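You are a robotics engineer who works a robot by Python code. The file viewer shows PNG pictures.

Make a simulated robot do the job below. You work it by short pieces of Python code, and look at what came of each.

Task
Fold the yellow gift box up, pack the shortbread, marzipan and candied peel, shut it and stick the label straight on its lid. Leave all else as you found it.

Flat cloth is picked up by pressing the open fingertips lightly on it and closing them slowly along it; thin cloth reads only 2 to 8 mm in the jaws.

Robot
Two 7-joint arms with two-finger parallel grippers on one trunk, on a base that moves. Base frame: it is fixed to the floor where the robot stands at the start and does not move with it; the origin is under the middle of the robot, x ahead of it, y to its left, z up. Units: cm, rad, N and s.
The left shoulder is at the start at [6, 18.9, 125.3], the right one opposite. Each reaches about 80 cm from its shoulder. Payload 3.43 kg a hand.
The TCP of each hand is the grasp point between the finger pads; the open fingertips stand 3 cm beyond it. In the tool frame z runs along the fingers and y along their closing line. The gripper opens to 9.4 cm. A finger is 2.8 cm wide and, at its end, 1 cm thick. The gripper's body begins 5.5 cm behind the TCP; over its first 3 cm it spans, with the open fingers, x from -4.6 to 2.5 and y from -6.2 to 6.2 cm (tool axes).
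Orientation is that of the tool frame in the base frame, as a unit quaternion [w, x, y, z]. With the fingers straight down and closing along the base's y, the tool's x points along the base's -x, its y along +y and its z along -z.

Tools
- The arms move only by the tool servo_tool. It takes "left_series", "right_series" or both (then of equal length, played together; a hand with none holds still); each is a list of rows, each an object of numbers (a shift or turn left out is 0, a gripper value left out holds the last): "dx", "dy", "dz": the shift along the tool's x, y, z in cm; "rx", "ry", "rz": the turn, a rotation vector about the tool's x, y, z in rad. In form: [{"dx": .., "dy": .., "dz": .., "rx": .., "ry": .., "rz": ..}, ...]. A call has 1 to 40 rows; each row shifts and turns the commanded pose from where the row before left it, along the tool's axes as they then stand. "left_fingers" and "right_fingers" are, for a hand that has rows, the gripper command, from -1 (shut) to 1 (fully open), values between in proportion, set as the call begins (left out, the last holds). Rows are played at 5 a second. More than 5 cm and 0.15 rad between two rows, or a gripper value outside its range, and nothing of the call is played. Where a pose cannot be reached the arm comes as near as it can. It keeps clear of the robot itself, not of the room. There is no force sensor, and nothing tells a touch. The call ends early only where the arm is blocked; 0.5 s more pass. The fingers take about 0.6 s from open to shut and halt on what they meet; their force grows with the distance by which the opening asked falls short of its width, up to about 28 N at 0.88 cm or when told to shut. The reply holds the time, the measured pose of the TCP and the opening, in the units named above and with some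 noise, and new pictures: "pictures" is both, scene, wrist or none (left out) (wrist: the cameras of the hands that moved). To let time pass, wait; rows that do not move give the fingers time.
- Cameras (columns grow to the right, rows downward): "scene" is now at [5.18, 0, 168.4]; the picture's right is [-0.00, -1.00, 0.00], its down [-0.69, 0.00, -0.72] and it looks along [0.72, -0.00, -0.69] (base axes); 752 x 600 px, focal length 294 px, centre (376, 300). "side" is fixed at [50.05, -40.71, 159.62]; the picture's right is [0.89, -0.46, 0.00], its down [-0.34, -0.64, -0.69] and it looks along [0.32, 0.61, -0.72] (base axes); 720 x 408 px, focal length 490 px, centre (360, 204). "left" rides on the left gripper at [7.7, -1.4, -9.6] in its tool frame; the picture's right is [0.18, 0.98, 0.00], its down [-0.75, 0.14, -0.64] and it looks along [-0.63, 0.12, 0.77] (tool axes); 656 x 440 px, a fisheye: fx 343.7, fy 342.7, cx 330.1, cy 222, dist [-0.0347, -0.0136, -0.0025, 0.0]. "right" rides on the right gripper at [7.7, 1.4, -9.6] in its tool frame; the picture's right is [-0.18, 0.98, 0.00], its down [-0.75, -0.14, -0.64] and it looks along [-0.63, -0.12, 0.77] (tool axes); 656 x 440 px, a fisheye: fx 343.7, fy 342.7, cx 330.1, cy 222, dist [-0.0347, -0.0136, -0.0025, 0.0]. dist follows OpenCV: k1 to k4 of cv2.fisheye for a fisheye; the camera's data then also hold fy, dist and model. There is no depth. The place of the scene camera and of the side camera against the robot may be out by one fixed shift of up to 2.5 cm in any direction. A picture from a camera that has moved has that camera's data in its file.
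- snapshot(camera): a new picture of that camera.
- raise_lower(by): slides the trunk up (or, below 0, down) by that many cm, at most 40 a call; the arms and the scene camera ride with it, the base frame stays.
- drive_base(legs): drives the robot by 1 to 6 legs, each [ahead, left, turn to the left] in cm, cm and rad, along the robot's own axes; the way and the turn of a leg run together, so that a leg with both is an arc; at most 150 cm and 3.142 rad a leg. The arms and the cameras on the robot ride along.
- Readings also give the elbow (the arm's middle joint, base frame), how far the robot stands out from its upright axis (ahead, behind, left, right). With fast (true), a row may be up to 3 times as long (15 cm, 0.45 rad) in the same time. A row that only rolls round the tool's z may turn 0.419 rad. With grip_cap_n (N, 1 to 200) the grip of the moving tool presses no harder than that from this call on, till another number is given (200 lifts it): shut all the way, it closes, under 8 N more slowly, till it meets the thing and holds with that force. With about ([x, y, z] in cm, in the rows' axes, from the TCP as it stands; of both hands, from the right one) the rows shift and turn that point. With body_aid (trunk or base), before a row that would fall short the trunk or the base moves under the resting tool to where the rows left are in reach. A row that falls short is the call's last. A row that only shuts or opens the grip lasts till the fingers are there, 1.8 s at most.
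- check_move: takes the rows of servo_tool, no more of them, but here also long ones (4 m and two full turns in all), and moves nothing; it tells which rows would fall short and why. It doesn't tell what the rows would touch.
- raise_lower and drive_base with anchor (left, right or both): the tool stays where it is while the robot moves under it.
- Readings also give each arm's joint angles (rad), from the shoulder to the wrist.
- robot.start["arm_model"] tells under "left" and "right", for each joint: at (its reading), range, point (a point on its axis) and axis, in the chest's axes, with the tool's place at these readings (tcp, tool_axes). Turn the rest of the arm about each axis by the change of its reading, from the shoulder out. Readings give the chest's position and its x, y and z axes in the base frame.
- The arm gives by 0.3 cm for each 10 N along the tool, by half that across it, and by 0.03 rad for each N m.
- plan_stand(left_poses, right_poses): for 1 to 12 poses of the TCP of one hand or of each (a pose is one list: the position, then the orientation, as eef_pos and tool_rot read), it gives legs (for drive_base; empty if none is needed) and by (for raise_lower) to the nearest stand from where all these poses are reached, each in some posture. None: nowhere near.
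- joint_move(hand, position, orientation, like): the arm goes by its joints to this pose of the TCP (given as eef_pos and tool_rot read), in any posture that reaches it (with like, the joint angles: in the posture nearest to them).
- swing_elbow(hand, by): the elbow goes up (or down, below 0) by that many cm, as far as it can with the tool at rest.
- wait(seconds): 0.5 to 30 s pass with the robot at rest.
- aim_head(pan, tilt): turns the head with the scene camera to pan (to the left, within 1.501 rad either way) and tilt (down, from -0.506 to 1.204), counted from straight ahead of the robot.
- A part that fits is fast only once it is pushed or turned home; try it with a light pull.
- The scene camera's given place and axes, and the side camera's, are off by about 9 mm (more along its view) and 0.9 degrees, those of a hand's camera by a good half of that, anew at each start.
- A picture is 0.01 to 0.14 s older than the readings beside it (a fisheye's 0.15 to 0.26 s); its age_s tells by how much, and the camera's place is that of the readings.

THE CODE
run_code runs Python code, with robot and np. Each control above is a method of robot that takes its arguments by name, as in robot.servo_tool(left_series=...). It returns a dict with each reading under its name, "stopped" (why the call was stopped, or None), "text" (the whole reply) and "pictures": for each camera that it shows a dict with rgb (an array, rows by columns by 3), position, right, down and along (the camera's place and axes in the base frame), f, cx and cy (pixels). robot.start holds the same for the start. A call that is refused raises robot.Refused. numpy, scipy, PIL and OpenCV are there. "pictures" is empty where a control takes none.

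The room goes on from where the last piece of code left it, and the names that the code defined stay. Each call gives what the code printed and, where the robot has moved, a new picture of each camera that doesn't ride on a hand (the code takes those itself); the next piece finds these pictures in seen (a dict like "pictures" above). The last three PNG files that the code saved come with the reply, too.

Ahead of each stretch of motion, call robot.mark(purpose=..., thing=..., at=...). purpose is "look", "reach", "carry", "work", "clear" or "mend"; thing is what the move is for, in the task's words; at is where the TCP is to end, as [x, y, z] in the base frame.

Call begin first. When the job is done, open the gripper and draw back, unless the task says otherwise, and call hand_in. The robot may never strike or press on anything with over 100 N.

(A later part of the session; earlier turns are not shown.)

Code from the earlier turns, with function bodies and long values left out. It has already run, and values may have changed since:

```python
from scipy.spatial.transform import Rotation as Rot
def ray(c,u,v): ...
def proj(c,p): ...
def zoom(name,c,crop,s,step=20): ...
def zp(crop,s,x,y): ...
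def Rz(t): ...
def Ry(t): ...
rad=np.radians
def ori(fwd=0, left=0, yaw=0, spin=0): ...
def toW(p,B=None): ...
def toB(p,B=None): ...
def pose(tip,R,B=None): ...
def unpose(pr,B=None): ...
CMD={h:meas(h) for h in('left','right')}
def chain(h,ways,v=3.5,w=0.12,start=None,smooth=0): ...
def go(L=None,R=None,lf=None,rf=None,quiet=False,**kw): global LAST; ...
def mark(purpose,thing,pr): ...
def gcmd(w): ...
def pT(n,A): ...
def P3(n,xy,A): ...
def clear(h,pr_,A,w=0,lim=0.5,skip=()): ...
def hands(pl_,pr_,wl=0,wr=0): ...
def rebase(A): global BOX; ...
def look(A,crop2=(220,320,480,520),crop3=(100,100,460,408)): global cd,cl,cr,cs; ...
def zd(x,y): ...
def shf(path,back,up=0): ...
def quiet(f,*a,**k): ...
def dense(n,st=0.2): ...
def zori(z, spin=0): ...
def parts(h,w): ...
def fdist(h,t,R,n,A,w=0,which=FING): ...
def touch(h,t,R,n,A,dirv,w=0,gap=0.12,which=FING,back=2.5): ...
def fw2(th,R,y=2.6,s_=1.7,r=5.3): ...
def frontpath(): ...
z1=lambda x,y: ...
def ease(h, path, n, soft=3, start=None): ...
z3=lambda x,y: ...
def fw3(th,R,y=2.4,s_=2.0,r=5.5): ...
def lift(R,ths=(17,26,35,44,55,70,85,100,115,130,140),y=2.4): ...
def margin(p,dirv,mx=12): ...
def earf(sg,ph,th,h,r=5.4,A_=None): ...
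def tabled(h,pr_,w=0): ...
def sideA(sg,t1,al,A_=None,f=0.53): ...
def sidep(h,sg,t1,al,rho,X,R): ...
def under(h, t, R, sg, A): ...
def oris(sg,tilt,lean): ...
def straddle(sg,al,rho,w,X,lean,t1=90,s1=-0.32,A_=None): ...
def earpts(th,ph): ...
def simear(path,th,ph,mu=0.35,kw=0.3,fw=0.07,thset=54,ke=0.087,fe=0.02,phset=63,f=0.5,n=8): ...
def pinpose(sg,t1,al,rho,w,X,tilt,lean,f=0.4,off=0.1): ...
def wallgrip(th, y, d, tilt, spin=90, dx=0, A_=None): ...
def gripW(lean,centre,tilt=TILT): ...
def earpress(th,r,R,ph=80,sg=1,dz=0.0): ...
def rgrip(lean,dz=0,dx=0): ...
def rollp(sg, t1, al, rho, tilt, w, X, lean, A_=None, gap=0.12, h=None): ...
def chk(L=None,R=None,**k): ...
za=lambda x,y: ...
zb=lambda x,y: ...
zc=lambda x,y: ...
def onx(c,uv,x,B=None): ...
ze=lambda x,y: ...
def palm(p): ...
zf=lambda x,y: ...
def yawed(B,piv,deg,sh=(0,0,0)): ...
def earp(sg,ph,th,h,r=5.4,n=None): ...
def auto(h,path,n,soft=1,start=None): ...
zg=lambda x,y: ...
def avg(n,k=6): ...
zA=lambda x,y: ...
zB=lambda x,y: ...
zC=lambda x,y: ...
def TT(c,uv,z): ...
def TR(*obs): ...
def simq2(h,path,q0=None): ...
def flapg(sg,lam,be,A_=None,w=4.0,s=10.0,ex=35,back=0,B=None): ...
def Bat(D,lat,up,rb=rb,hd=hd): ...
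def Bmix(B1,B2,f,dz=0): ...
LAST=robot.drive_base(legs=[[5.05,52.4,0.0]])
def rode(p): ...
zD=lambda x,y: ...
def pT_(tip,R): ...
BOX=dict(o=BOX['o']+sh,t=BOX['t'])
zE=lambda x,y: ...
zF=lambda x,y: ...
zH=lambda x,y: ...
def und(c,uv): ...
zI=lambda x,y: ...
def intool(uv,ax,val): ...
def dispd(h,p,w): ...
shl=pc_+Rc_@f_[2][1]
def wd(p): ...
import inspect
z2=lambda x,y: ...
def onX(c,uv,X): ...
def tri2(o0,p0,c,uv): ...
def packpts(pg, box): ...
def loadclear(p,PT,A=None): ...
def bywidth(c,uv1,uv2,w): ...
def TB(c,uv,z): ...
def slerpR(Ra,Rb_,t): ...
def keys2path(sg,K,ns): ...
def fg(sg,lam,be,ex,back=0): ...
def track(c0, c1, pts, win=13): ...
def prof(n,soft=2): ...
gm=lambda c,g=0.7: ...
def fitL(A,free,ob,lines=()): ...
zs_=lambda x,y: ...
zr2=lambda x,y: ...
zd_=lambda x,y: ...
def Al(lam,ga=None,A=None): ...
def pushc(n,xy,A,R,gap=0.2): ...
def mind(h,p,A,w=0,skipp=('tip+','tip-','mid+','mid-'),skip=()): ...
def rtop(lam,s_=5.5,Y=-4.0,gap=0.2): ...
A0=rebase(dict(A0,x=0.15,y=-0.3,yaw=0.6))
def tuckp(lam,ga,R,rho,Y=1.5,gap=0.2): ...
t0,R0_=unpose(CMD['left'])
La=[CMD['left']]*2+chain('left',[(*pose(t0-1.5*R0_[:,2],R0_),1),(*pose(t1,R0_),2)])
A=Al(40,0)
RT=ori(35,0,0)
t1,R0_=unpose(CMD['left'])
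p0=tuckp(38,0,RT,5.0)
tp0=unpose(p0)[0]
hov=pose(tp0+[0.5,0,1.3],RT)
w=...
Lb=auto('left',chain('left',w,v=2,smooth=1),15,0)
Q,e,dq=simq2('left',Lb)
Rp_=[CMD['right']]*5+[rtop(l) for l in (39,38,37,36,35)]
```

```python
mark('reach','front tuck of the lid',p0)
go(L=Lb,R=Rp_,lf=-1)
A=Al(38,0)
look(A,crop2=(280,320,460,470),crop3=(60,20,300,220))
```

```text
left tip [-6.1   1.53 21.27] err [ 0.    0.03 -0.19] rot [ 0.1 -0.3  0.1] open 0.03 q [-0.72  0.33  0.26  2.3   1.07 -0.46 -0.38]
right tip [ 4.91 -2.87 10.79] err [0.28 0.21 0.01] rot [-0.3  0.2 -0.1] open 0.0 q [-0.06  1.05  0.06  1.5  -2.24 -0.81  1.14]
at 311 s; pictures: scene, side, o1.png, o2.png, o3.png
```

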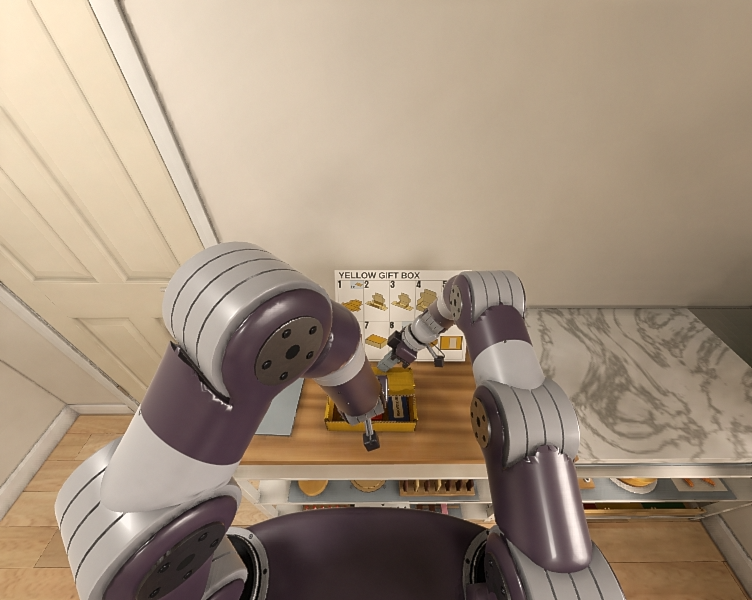

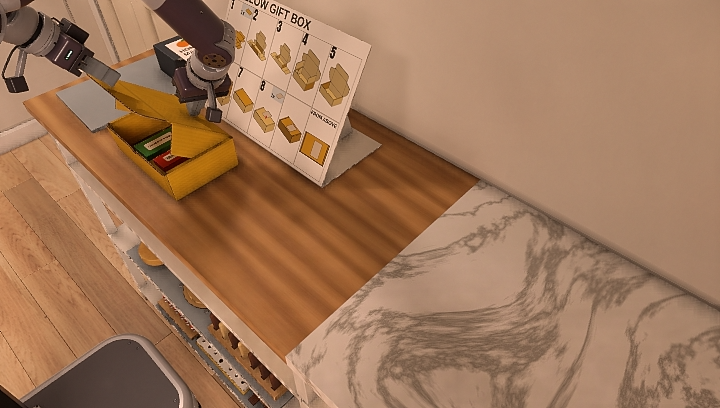

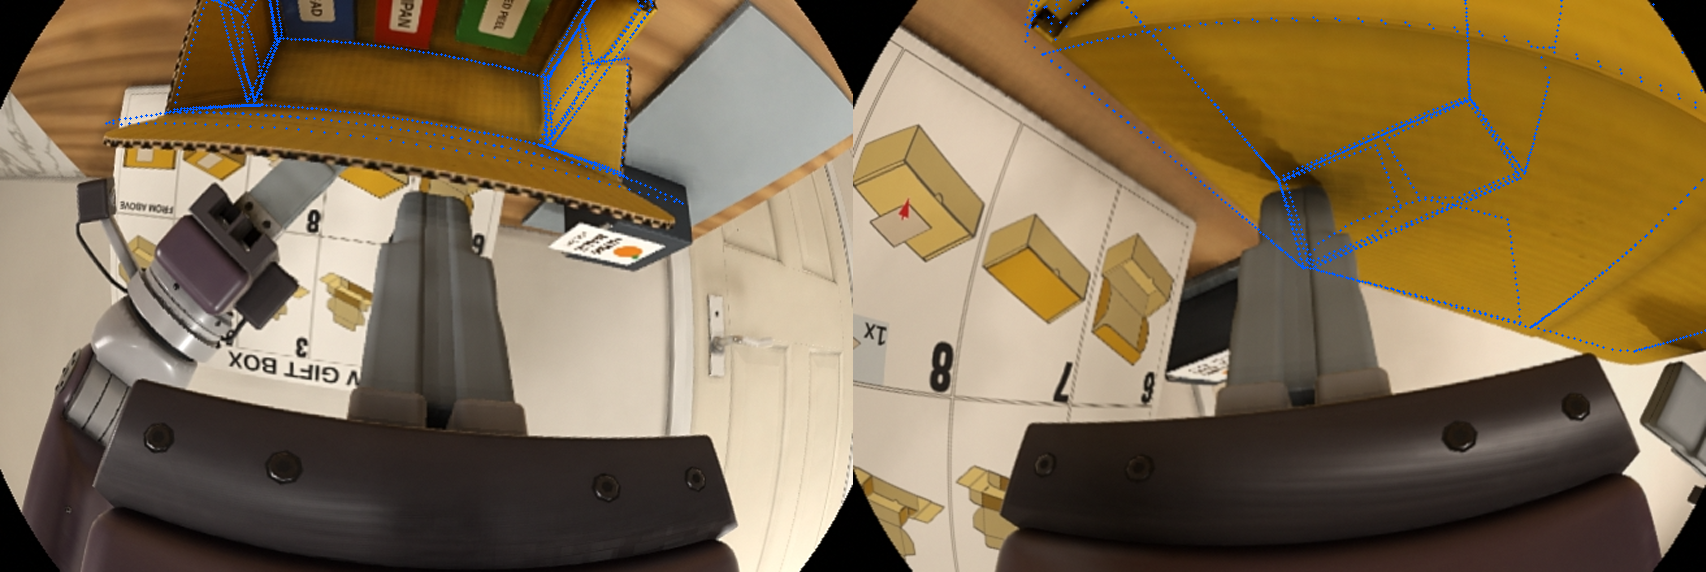

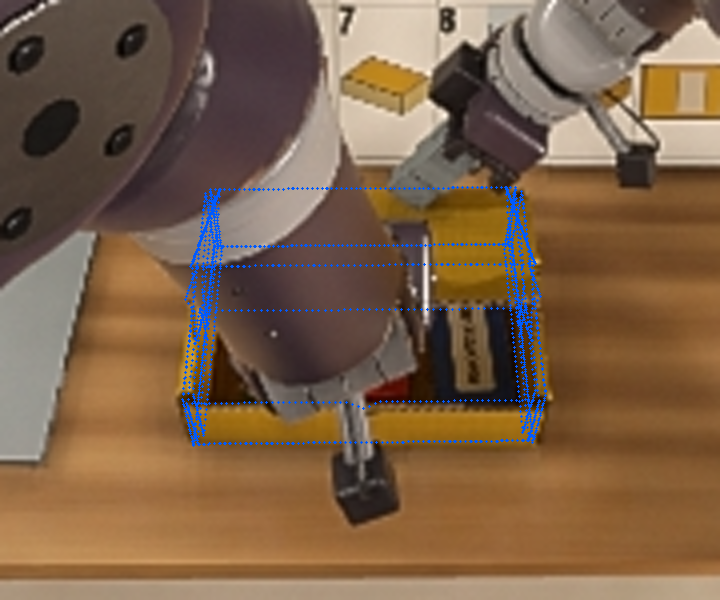

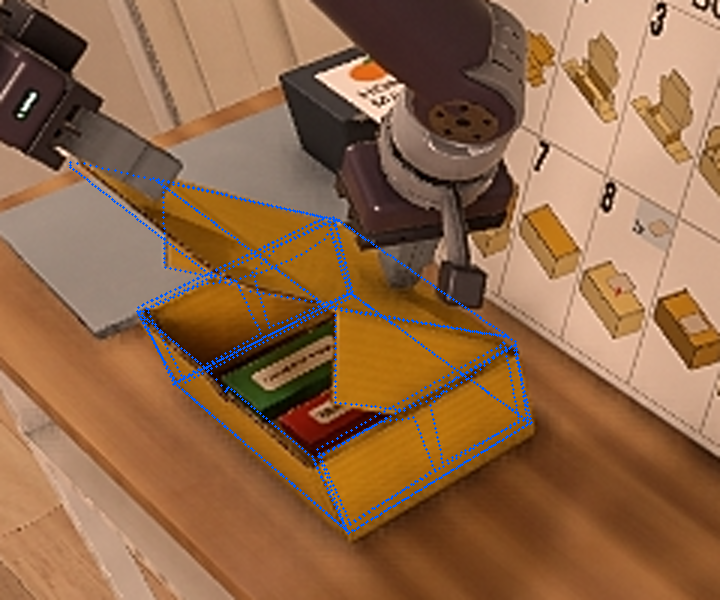

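```python
A0=rebase(dict(A0,x=-0.3))
gs=[0,6,14,23,32,41,50,55]
Lp=[tuckp(39,g,RT,5.0) for g in gs]
print([unpose(p)[0].round(1) for p in Lp])
mark('work','front tuck of the lid',tuckp(30,102,RT,5.0))
go(L=Lp)
A=Al(39,55)
look(A,crop2=(280,320,460,470),crop3=(60,20,300,220))
```

```text
box in T [14.92 52.49  0.  ] 0.4
[array([-6.4,  1.5, 20.4]), array([-6.8,  1.5, 20. ]), array([-7.4,  1.5, 19.5]), array([-7.9,  1.5, 18.6]), array([-8.2,  1.5, 17.8]), array([-8.4,  1.5, 16.8]), array([-8.4,  1.5, 15.8]), array([-8.3,  1.5, 15.3])]
left tip [-8.28  1.51 15.35] err [0.05 0.01 0.05] rot [ 0.1 -0.4  0.1] open 0.03 q [-0.79  0.42  0.48  2.22  0.84 -0.6  -0.04]
right tip [ 5.06 -3.04 10.59] err [ 0.12  0.04 -0.19] rot [-0.5  0.2 -0.1] open 0.0 q [-0.06  1.05  0.06  1.5  -2.24 -0.8   1.14]
at 313 s; pictures: scene, side, o1.png, o2.png, o3.png
```

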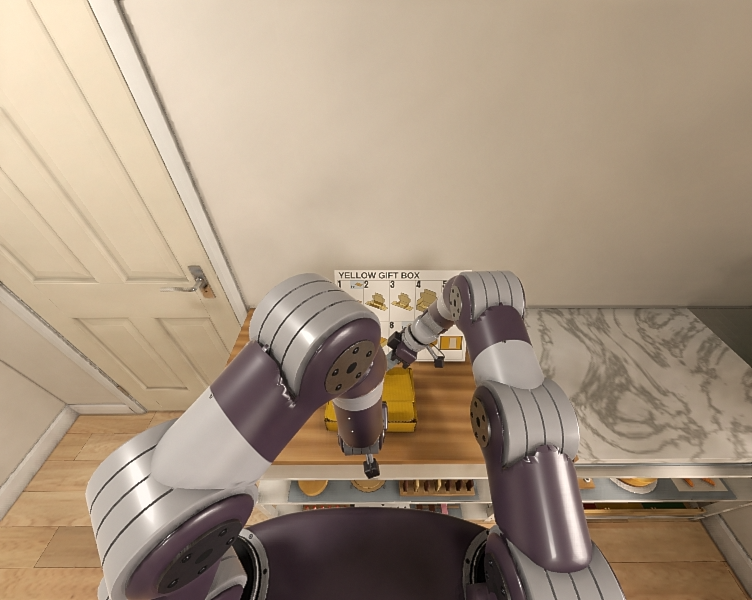

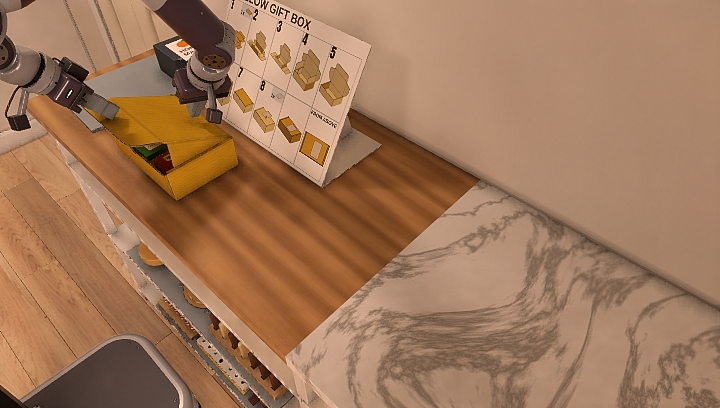

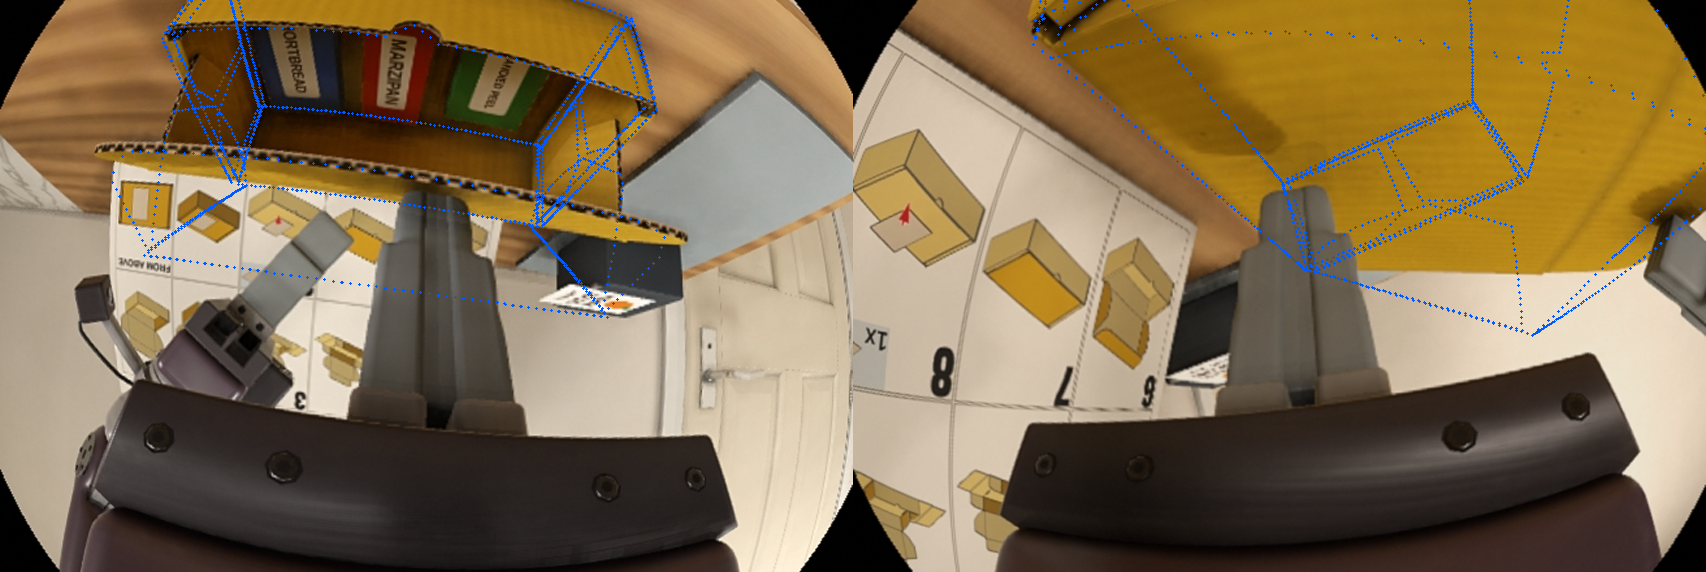

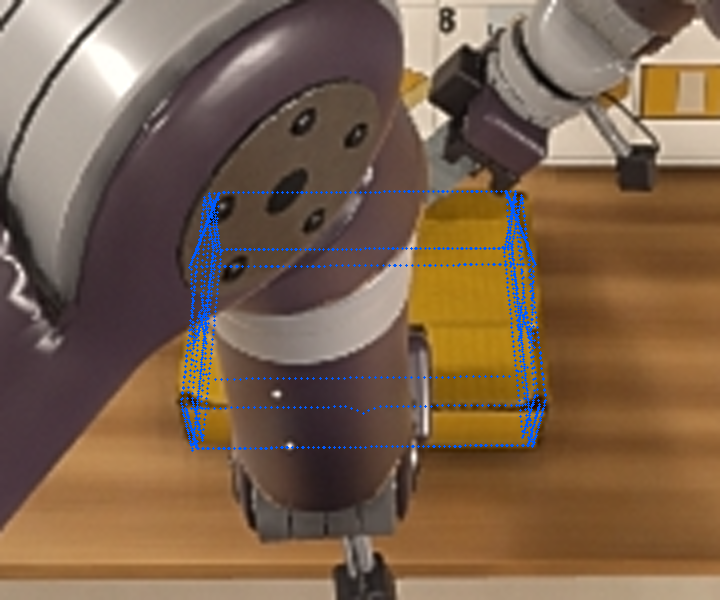

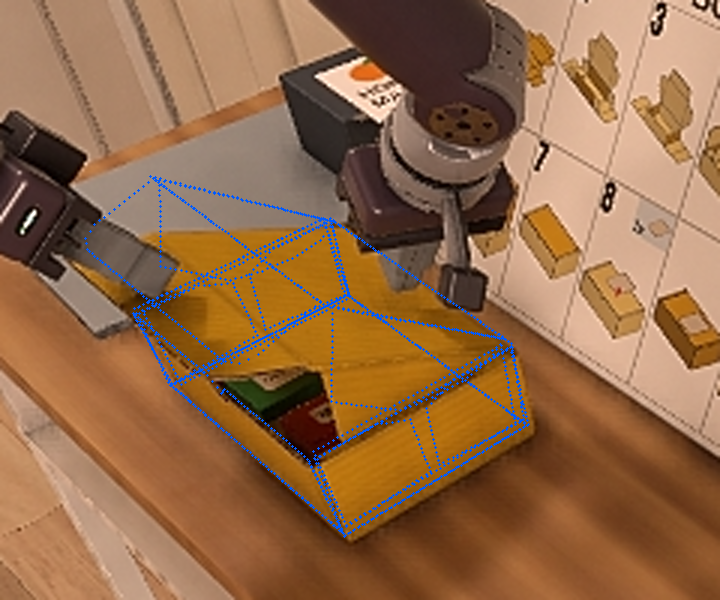

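```python
cl=avg('left',3);cr=avg('right',3);sd=avg('side',4);sc=avg('scene',3)
zl=lambda x,y:(x/1.3-.5,y/1.3-.5);zr=lambda x,y:((x-853)/1.3-.5,y/1.3-.5);zs=lambda x,y:zp((280,320,460,470),4,x,y);zd=lambda x,y:zp((60,20,300,220),3,x,y)
ob=[(cr,'lid',(29.4,10.6),zr(1543,273)),(cl,'front',(-13.6,0),zl(415,24)),(cl,'base',(7.6,-11),zl(260,106)),(cl,'base',(7.6,11),zl(540,144)),(sc,'lid',(29.4,-10.6),zs(538,325))]
ln=[(cl,'tuck',(35.9,-9),(35.9,9),zl(300,157)),(cl,'tuck',(35.9,-9),(35.9,9),zl(560,199)),(sc,'tuck',(35.9,-9),(35.9,9),zs(470,405)),(cr,'lid',(29.4,-10),(29.4,10),zr(1640,120)),(cl,'front',(-14.65,-11),(-14.65,-2),zl(280,24)),(cl,'front',(-14.65,11),(-14.65,2),zl(540,64)),(cr,'lid',(14.65,-10),(14.65,10),zr(1160,152))]
A2=fitL(Al(25,10),['x','y','lid','tuck','front','back'],ob,ln)
def tuckg(lam,ga,rho=3.9,dep=1.3,eps=0,flip=1,back=0,A=None):
    A=Al(lam,ga,A);Rp,tp=pT('tuck',A);z=-Rp[:,1];x=-flip*Rp[:,0];R=np.c_[x,np.cross(z,x),z]@Ry(rad(eps*flip))
    t=P3('tuck',(29.4+rho,10.2-dep),A)-0.11*Rp[:,2]-back*R[:,2]
    return pose(t,R)
tc,Rc=unpose(CMD['left'])
for flip,eps in [(1,0),(1,-10),(-1,-20),(-1,-30)]:
    pre=tuckg(30,6,eps=eps,flip=flip,back=5);Rp_=unpose(pre)[1]
    p=chain('left',[pose((-7,10,21),slerpR(Rc,Rp_,0.4)),pose((-7,16,20),slerpR(Rc,Rp_,0.8)),pre],v=2,w=0.1)
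    p2=[tuckg(l,g,eps=eps,flip=flip) for l,g in [(30,6)]+[(31,g) for g in range(12,98,6)]+[(27,97),(23,95)]]
    Q,e,dq=simq2('left',p+p2);print(flip,eps,'rot',round(np.degrees(np.linalg.norm(Rot.from_matrix(Rp_@Rc.T).as_rotvec()))),e,dq,Q[len(p)].round(2),Q[-1].round(2),tabled('left',p2[-1]),unpose(p2[-1])[1][:,2].round(2))
```

```text
{'x': -0.14, 'y': -0.03, 'lid': 70.48, 'tuck': 4.43, 'front': 86.82, 'back': 84.93} lam 24.6 res [-2.8  0.3 -0.3 -1.   3.5 -0.6 -3.2  0.1 -1.  -1.4 -0.3  0.5 -1.1 -0.4
 -1.6 -0.5  3.4]
1 0 rot 139 0.0 0.2 [ 0.41  0.95  0.8   1.3  -1.96 -1.61 -1.07] [ 0.39  1.17  0.94  0.84 -1.94 -1.64 -2.65] ('blk', 4.06) [-0. -1.  0.]
1 -10 rot 146 0.0 0.19 [ 0.36  1.07  0.74  1.13 -2.06 -1.73 -0.99] [ 0.37  1.01  1.    0.9  -2.01 -1.5  -2.61] ('blk', 5.57) [-0.05 -0.98 -0.17]
-1 -20 rot 114 0.0 0.41 [ 0.31  1.51 -0.02  1.48 -2.15 -1.81  2.12] [ 0.33  1.29  0.12  1.66 -2.02 -1.27  0.4 ] ('cam', 3.22) [-0.11 -0.94 -0.33]
-1 -30 rot 119 0.74 0.4 [ 0.25  1.67 -0.18  1.36 -2.22 -1.96  2.18] [ 0.28  1.29 -0.09  1.84 -2.06 -1.12  0.46] ('cam', 5.65) [-0.15 -0.87 -0.48]
at 313 s; pictures: none, as the robot has not moved
```

```python
A0=rebase(dict(A0,x=-0.1));A0['back']=85.5;A0['front']=87
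def tuckg(lam,ga,rho=3.9,dep=1.3,eps=0,back=0,A=None):
    A=Al(lam,ga,A);Rp,tp=pT('tuck',A);z=Rp[:,1];x=-Rp[:,0];R=np.c_[x,np.cross(z,x),z]@Ry(rad(eps))
    t=P3('tuck',(29.4+rho,-10.2+dep),A)-0.11*Rp[:,2]-back*R[:,2]
    return pose(t,R)
tc,Rc=unpose(CMD['right'])
pre=tuckg(24.6,4.4,back=4.5);tp_,Rp_=unpose(pre);print(tp_,Rp_.round(2),np.degrees(np.linalg.norm(Rot.from_matrix(Rp_@Rc.T).as_rotvec())))
w=[pose((4,-7,13.5),slerpR(Rc,Rp_,0.1)),pose((0,-13,15.5),slerpR(Rc,Rp_,0.4)),pose((-6,-15.5,15),slerpR(Rc,Rp_,0.8)),pre]
Rp1=auto('right',chain('right',w,v=2,w=0.1,smooth=1),12,1)
p2=[tuckg(24.6,4.4)]+[tuckg(l,g) for l,g in [(24.6+5.4*min(1,(g-4)/60),g) for g in range(12,102,6)]+[(30,102),(27,99),(24.5,97),(22.5,94)]]
Q,e,dq=simq2('right',Rp1+p2);print(len(Rp1),e,dq,Q[::3].round(2),Q[-1].round(2),tabled('right',p2[-1]))
print([mind('right',p,Al(24.6,4.4),3.5,skipp=()) for p in Rp1]);print(min(hands(CMD['left'],p,0,3.5) for p in Rp1+p2[:1]))
chk(R=Rp1+p2)
for rho in (3.6,3.9,4.2):
  for l,g in [(26,98),(24.5,97),(23.5,95.5),(22.5,94),(21.5,92)]:
    A=Al(l,g);p=tuckg(l,g,rho=rho);print(rho,l,g,P3('tuck',(35.9,0),A).round(2),clear('right',p,A,0.25,0.7,skip=('tuck',)))
print(P3('front',(-14.65,5),A0),P3('topR',(0,-19),A0),P3('inR',(0,-19.35),A0),P3('lid',(14.65,0),A0))
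```

```text
box in T [14.82 52.49  0.  ] 0.4
[ -8.88023597 -13.4         14.4683061 ] [[ 0.94 -0.35  0.  ]
 [-0.    0.    1.  ]
 [-0.35 -0.94  0.  ]] 100.12909575970399
14 0.0 0.26 [[-0.02  1.01  0.08  1.54 -2.19 -0.81  1.02]
 [ 0.2   0.86  0.21  1.7  -1.95 -0.91  0.3 ]
 [ 0.4   0.89  0.31  1.71 -1.91 -1.14 -0.28]
 [ 0.53  1.03  0.36  1.6  -2.   -1.37 -0.71]
 [ 0.53  1.19  0.39  1.47 -2.1  -1.58 -1.09]
 [ 0.41  1.18  0.45  1.5  -2.   -1.57 -1.33]
 [ 0.41  1.2   0.48  1.46 -2.   -1.58 -1.61]
 [ 0.41  1.21  0.49  1.4  -1.99 -1.58 -1.88]
 [ 0.4   1.23  0.51  1.34 -1.98 -1.59 -2.15]
 [ 0.39  1.26  0.52  1.27 -1.97 -1.61 -2.43]
 [ 0.38  1.29  0.53  1.19 -1.96 -1.62 -2.71]
 [ 0.39  1.34  0.53  1.16 -1.97 -1.61 -2.72]] [ 0.39  1.34  0.53  1.16 -1.97 -1.61 -2.72] ('blk', 3.94)
[(1.4, 'tip+/lid'), (2.3, 'tip+/lid'), (2.4, 'tip+/lid'), (2.2, 'tip+/flapR'), (2.7, 'tip+/lid'), (3.5, 'tip+/flapR'), (3.5, 'tip+/lid'), (3.7, 'tip+/lid'), (4.2, 'tip+/lid'), (4.8, 'tip+/lid'), (5.0, 'tip+/tuck'), (4.5, 'tip+/tuck'), (3.9, 'tip+/tuck'), (3.7, 'tip+/tuck')]
(8.0, 'body', 'tip-')
every row is in reach
3.6 26 98 [-7.11  0.    7.16] ['tip+/flapR 0.1', 'mid+/flapR 0.4']
3.6 24.5 97 [-7.22  0.    6.8 ] ['tip+/flapR 0.1', 'mid+/flapR 0.4']
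3.6 23.5 95.5 [-7.38  0.    6.58] ['tip+/flapR 0.2', 'mid+/flapR 0.5', 'mid+/outR 0.5', 'mid+/topR 0.5', 'mid+/inR 0.5']
3.6 22.5 94 [-7.54  0.    6.36] ['mid+/efR 0.6', 'tip+/flapR 0.2', 'mid+/flapR 0.5', 'mid+/outR 0.3', 'tip+/topR 0.5', 'mid+/topR 0.3', 'tip+/inR 0.5', 'mid+/inR 0.3']
3.6 21.5 92 [-7.74  0.    6.16] ['tip+/efR 0.7', 'mid+/efR 0.4', 'tip+/flapR 0.3', 'mid+/flapR 0.5', 'tip+/outR 0.6', 'mid+/outR 0.1', 'tip+/topR 0.3', 'mid+/topR 0.1', 'mid-/topR 0.7', 'tip+/inR 0.3', 'mid+/inR 0.1', 'mid-/inR 0.7']
3.9 26 98 [-7.11  0.    7.16] ['tip+/flapR 0.1', 'mid+/flapR 0.4']
3.9 24.5 97 [-7.22  0.    6.8 ] ['tip+/flapR 0.2', 'mid+/flapR 0.4', 'mid+/outR 0.5', 'mid+/topR 0.5', 'mid+/inR 0.5']
3.9 23.5 95.5 [-7.38  0.    6.58] ['mid+/efR 0.6', 'tip+/flapR 0.2', 'mid+/flapR 0.5', 'mid+/outR 0.3', 'tip+/topR 0.5', 'mid+/topR 0.2', 'tip+/inR 0.5', 'mid+/inR 0.2']
3.9 22.5 94 [-7.54  0.    6.36] ['tip+/efR 0.6', 'mid+/efR 0.3', 'tip+/flapR 0.3', 'mid+/flapR 0.5', 'tip+/outR 0.6', 'mid+/outR 0.0', 'mid-/outR 0.6', 'tip+/topR 0.3', 'mid+/topR -0.0', 'tip-/topR 0.6', 'mid-/topR 0.6', 'tip+/inR 0.3', 'mid+/inR 0.1', 'tip-/inR 0.6', 'mid-/inR 0.6']
3.9 21.5 92 [-7.74  0.    6.16] ['tip-/front 0.7', 'mid-/front 0.6', 'tip+/efR 0.4', 'mid+/efR 0.1', 'tip+/flapR 0.4', 'mid+/flapR 0.5', 'tip+/outR 0.5', 'mid+/outR -0.2', 'mid-/outR 0.4', 'tip+/topR 0.0', 'mid+/topR -0.2', 'tip-/topR 0.5', 'mid-/topR 0.4', 'tip+/inR 0.0', 'mid+/inR 0.1', 'tip-/inR 0.5', 'mid-/inR 0.4']
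4.2 26 98 [-7.11  0.    7.16] ['tip+/flapR 0.2', 'mid+/flapR 0.4', 'mid+/outR 0.6', 'mid+/topR 0.5', 'mid+/inR 0.5']
4.2 24.5 97 [-7.22  0.    6.8 ] ['mid+/efR 0.5', 'tip+/flapR 0.2', 'mid+/flapR 0.4', 'mid+/outR 0.2', 'tip+/topR 0.4', 'mid+/topR 0.2', 'tip+/inR 0.4', 'mid+/inR 0.2']
4.2 23.5 95.5 [-7.38  0.    6.58] ['tip+/efR 0.6', 'mid+/efR 0.3', 'tip+/flapR 0.3', 'mid+/flapR 0.5', 'tip+/outR 0.6', 'mid+/outR -0.0', 'mid-/outR 0.6', 'tip+/topR 0.2', 'mid+/topR -0.0', 'tip-/topR 0.6', 'mid-/topR 0.5', 'tip+/inR 0.2', 'mid+/inR 0.1', 'tip-/inR 0.6', 'mid-/inR 0.5']
4.2 22.5 94 [-7.54  0.    6.36] ['tip-/front 0.6', 'mid-/front 0.5', 'tip+/efR 0.4', 'mid+/efR 0.1', 'mid-/efR 0.7', 'tip+/flapR 0.4', 'mid+/flapR 0.5', 'tip+/outR 0.5', 'mid+/outR -0.2', 'tip-/outR 0.7', 'mid-/outR 0.3', 'tip+/topR -0.0', 'mid+/topR -0.2', 'tip-/topR 0.4', 'mid-/topR 0.3', 'tip+/inR -0.0', 'mid+/inR 0.1', 'tip-/inR 0.4', 'mid-/inR 0.3']
4.2 21.5 92 [-7.74  0.    6.16] ['tip+/front 0.6', 'mid+/front 0.6', 'tip-/front 0.4', 'mid-/front 0.3', 'tip+/efR 0.2', 'mid+/efR -0.1', 'tip-/efR 0.5', 'mid-/efR 0.4', 'tip+/flapR 0.5', 'mid+/flapR 0.5', 'tip+/outR 0.5', 'mid+/outR -0.4', 'tip-/outR 0.6', 'mid-/outR 0.1', 'tip+/topR -0.1', 'mid+/topR -0.4', 'tip-/topR 0.3', 'mid-/topR 0.3', 'tip+/inR -0.1', 'mid+/inR 0.1', 'tip-/inR 0.3', 'mid-/inR 0.3']
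[-7.96896849  5.          6.89033822] [  0.         -11.42487842   6.97297831] [  0.         -11.07600581   7.00104794] [8.15313662 0.         6.8782672 ]
at 313 s; pictures: scene, side
```

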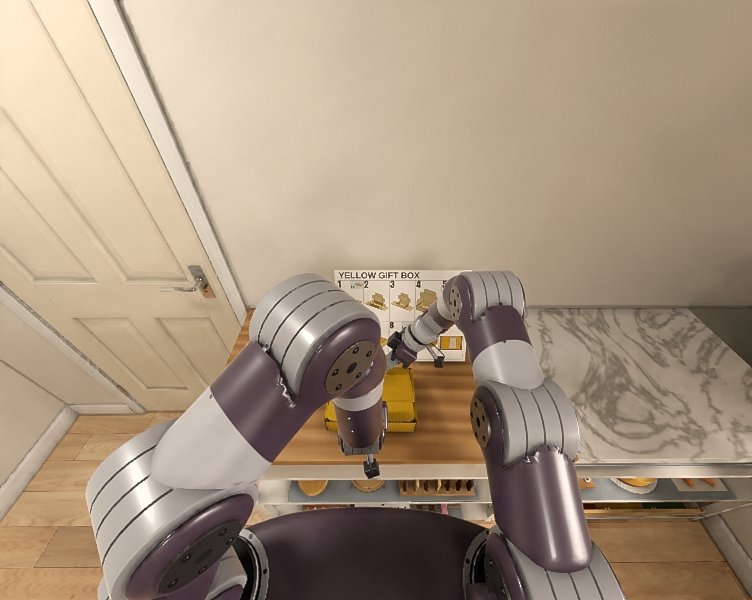

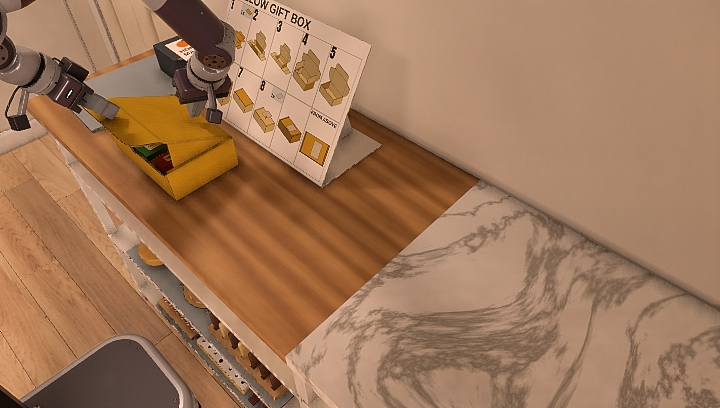

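```python
pre=tuckg(24.6,4.4,rho=3.7,back=3.8)
w[-1]=pre
Rp1=auto('right',chain('right',w,v=2,w=0.1,smooth=1),12,1)
mark('reach','front tuck of the lid',tuckg(24.6,4.4,rho=3.7))
go(R=Rp1,rf=gcmd(3.0))
A=Al(24.6,4.4)
look(A,crop2=(280,320,460,470),crop3=(60,20,300,220))
```

```text
left tip [-8.15  1.48 15.33] err [ 0.07 -0.02  0.03] rot [ 0.  -0.4  0.1] open 0.03 q [-0.79  0.41  0.48  2.22  0.83 -0.6  -0.04]
right tip [ -8.72 -12.67  14.4 ] err [-0.02  0.03  0.  ] rot [-0.4  0.3 -0. ] open 2.98 q [ 0.5   1.2   0.42  1.45 -2.09 -1.6  -1.15]
at 317 s; pictures: scene, side, o1.png, o2.png, o3.png
```

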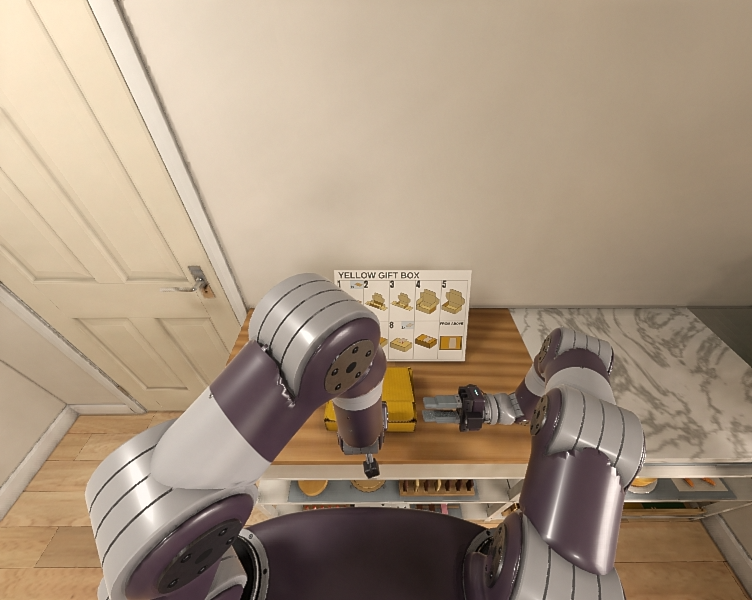

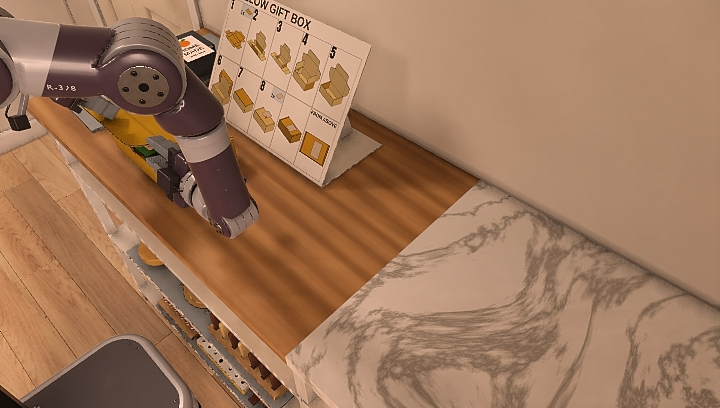

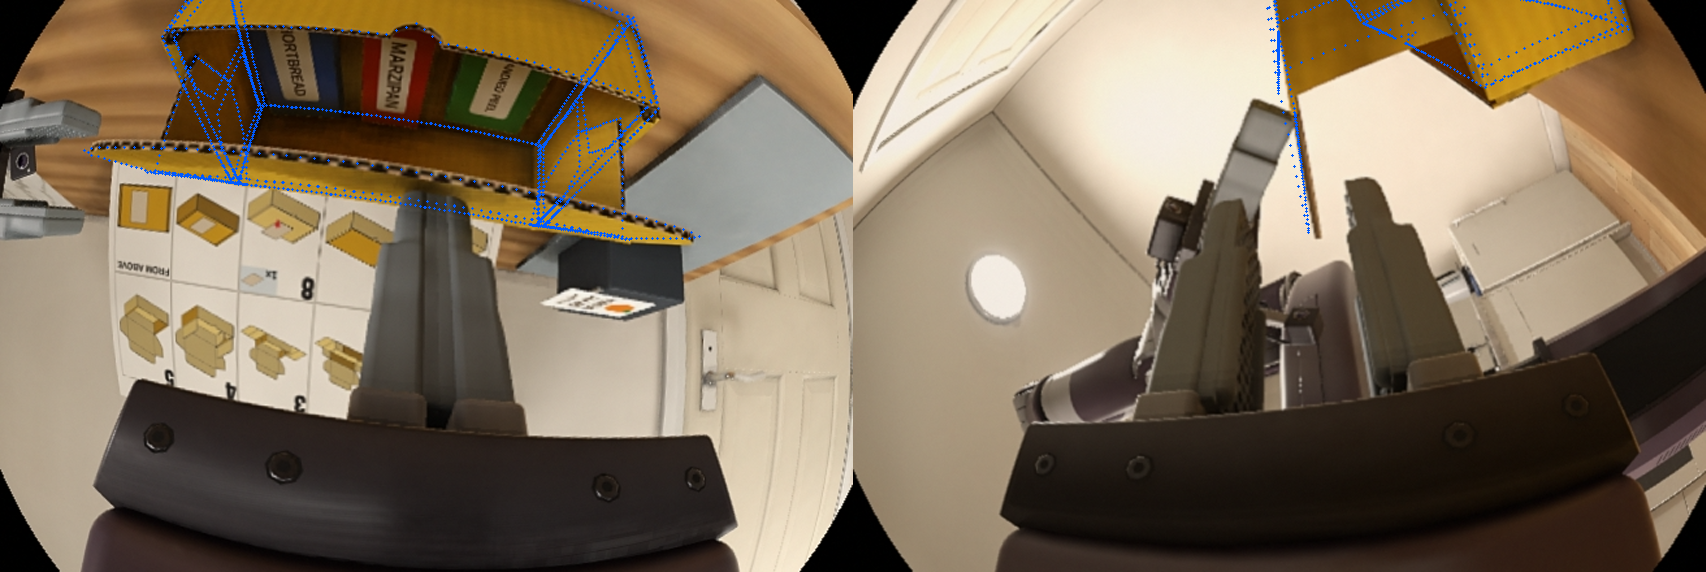

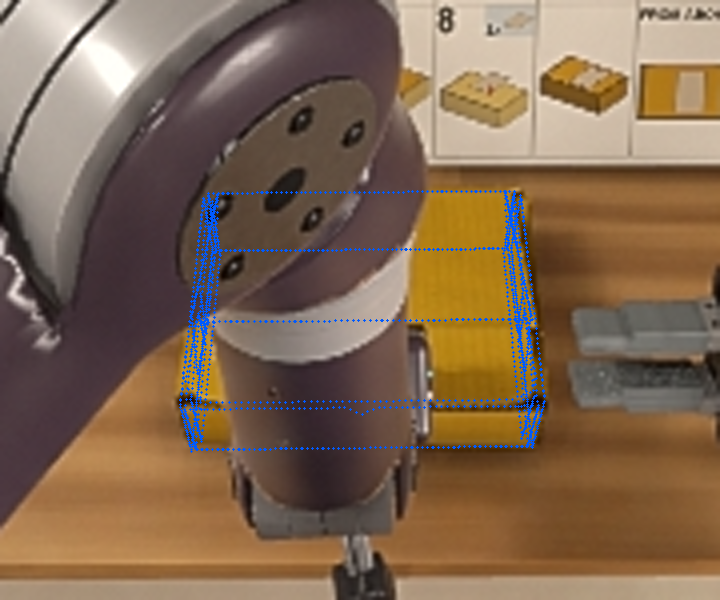

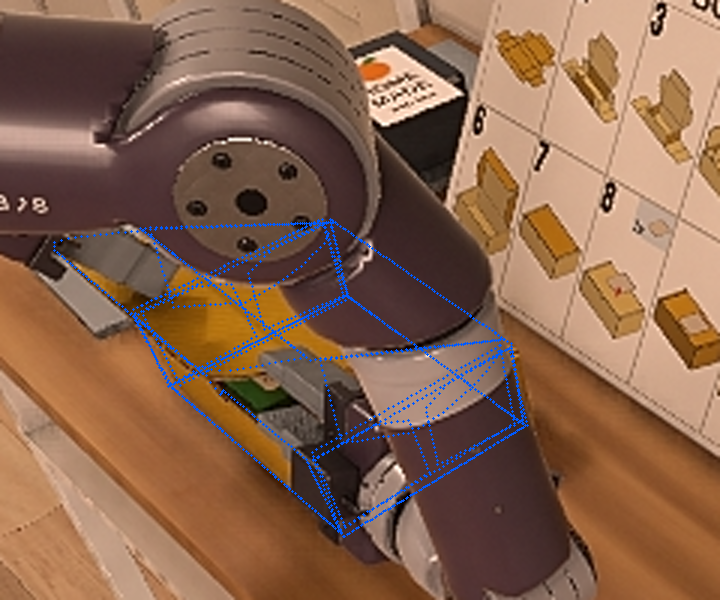

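```python
cr=avg('right',3);cl=avg('left',3)
zoom('f1.png',gm(cr),(300,0,620,200),4.5)
def onY(c,uv,Y):
    o,d=ray(c,*uv);o=toB(o);d=d@Rz(BOX['t']);return (o+d*(Y-o[1])/d[1]).round(2)
A=Al(24.6,4.4)
for xy in [(35.9,-8.6),(35.4,-9.7),(34.3,-10.2),(29.4,-10.2),(35.9,8.6),(29.4,10.2)]: print(xy,proj(cr,toW(P3('tuck',xy,A))).round(1),P3('tuck',xy,A).round(2))
```

```text
(35.9, -8.6) [350.1 175.2] [-11.36  -8.6   15.26]
(35.4, -9.7) [349.7 178.2] [-10.89  -9.7   15.09]
(34.3, -10.2) [346.7 164.9] [ -9.86 -10.2   14.71]
(29.4, -10.2) [326.9  68.9] [ -5.26 -10.2   13.02]
(35.9, 8.6) [339.5  86.4] [-11.36   8.6   15.26]
(29.4, 10.2) [326.7  23.8] [-5.26 10.2  13.02]
at 317 s; pictures: f1.png
```

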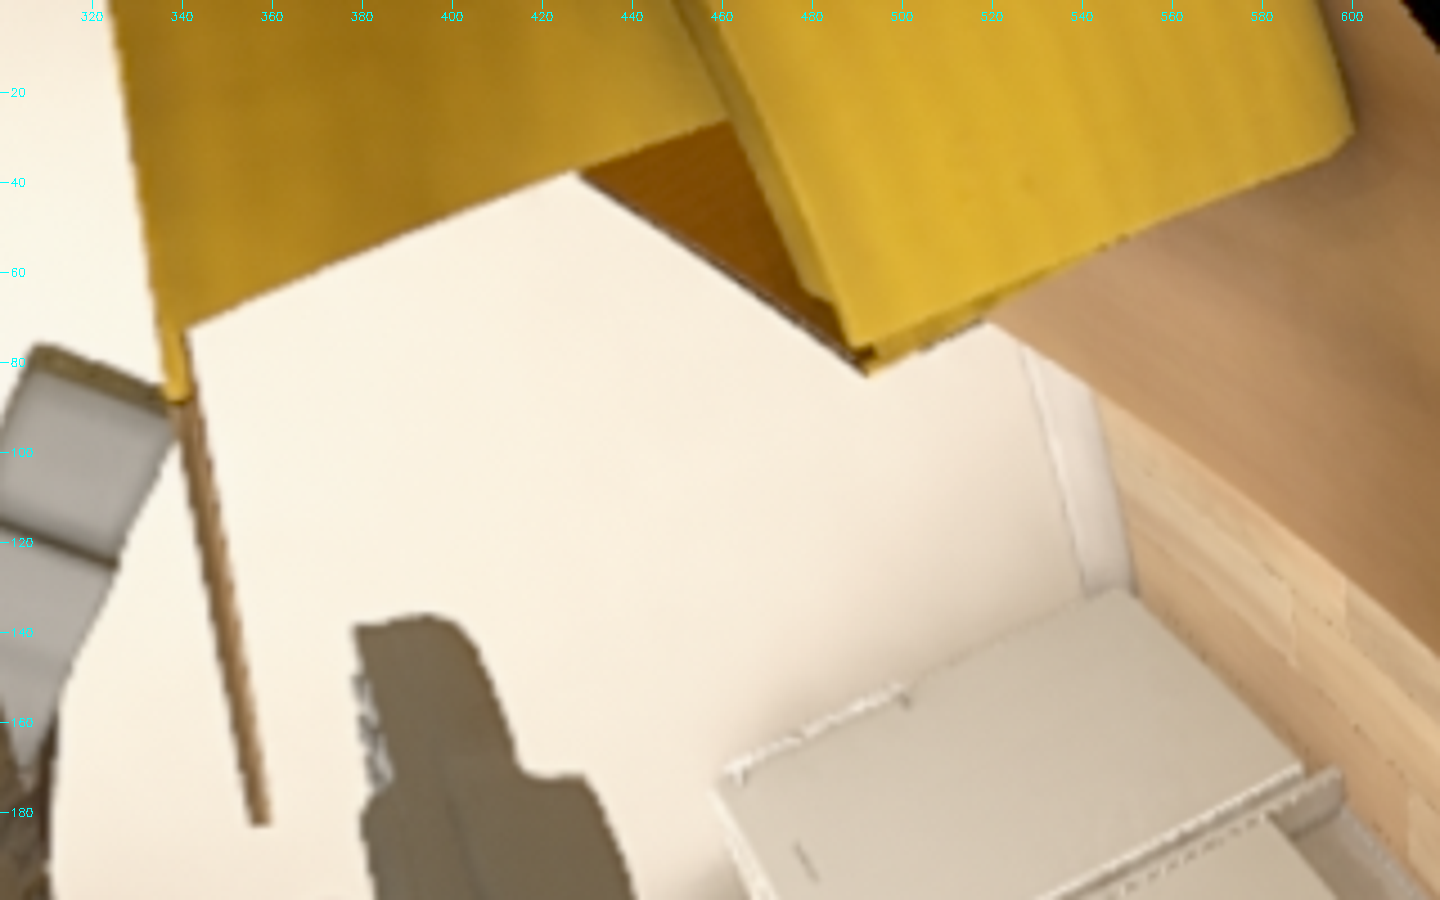

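```python
zz=lambda x,y:zp((300,0,620,200),4.5,x,y)
for nm,xy,Y in [('lid corner',(178,402),-10.8),('flap root',(187,328),-10.8),('tuck far',(260,825),-9.7),('tuck mid',(222,610),-10.2),('tuck near root',(185,410),-10.2),('outR top front',(853,347),-11.85),('outR bottom front',(1352,130),-11.85),('front top R',(868,377),-11.5),('flap edge at wall',(728,120),-10.9),('roll inner',(803,290),-11.0)]:
    print(nm,onY(cr,zz(*xy),Y))
print(P3('outR',(-7.7,-18.7),A).round(2),P3('flapR',(28.7,-10.7),A).round(2),P3('flapR',(26.6,-16.8),A).round(2))
zoom('f1.png',gm(cl),(40,0,300,200),5);zoom('f2.png',gm(cl),(330,0,590,220),5)
sc=avg('scene',4);zoom('f3.png',gm(sc),(370,355,440,440),12,10)
```

```text
lid corner [ -6.15 -10.8   12.98]
flap root [ -5.56 -10.8   12.53]
tuck far [-11.34  -9.7   14.89]
tuck mid [ -8.51 -10.2   13.82]
tuck near root [ -6.43 -10.2   13.04]
outR top front [ -8.18 -11.85   7.08]
outR bottom front [ -7.97 -11.85  -0.11]
front top R [ -8.7  -11.5    6.93]
flap edge at wall [ -5.99 -10.9    7.06]
roll inner [ -7.81 -11.     7.09]
[ -7.7  -11.72   6.95] [ -4.66 -10.6   12.64] [ -5.29 -10.82   6.22]
at 317 s; pictures: f1.png, f2.png, f3.png
```

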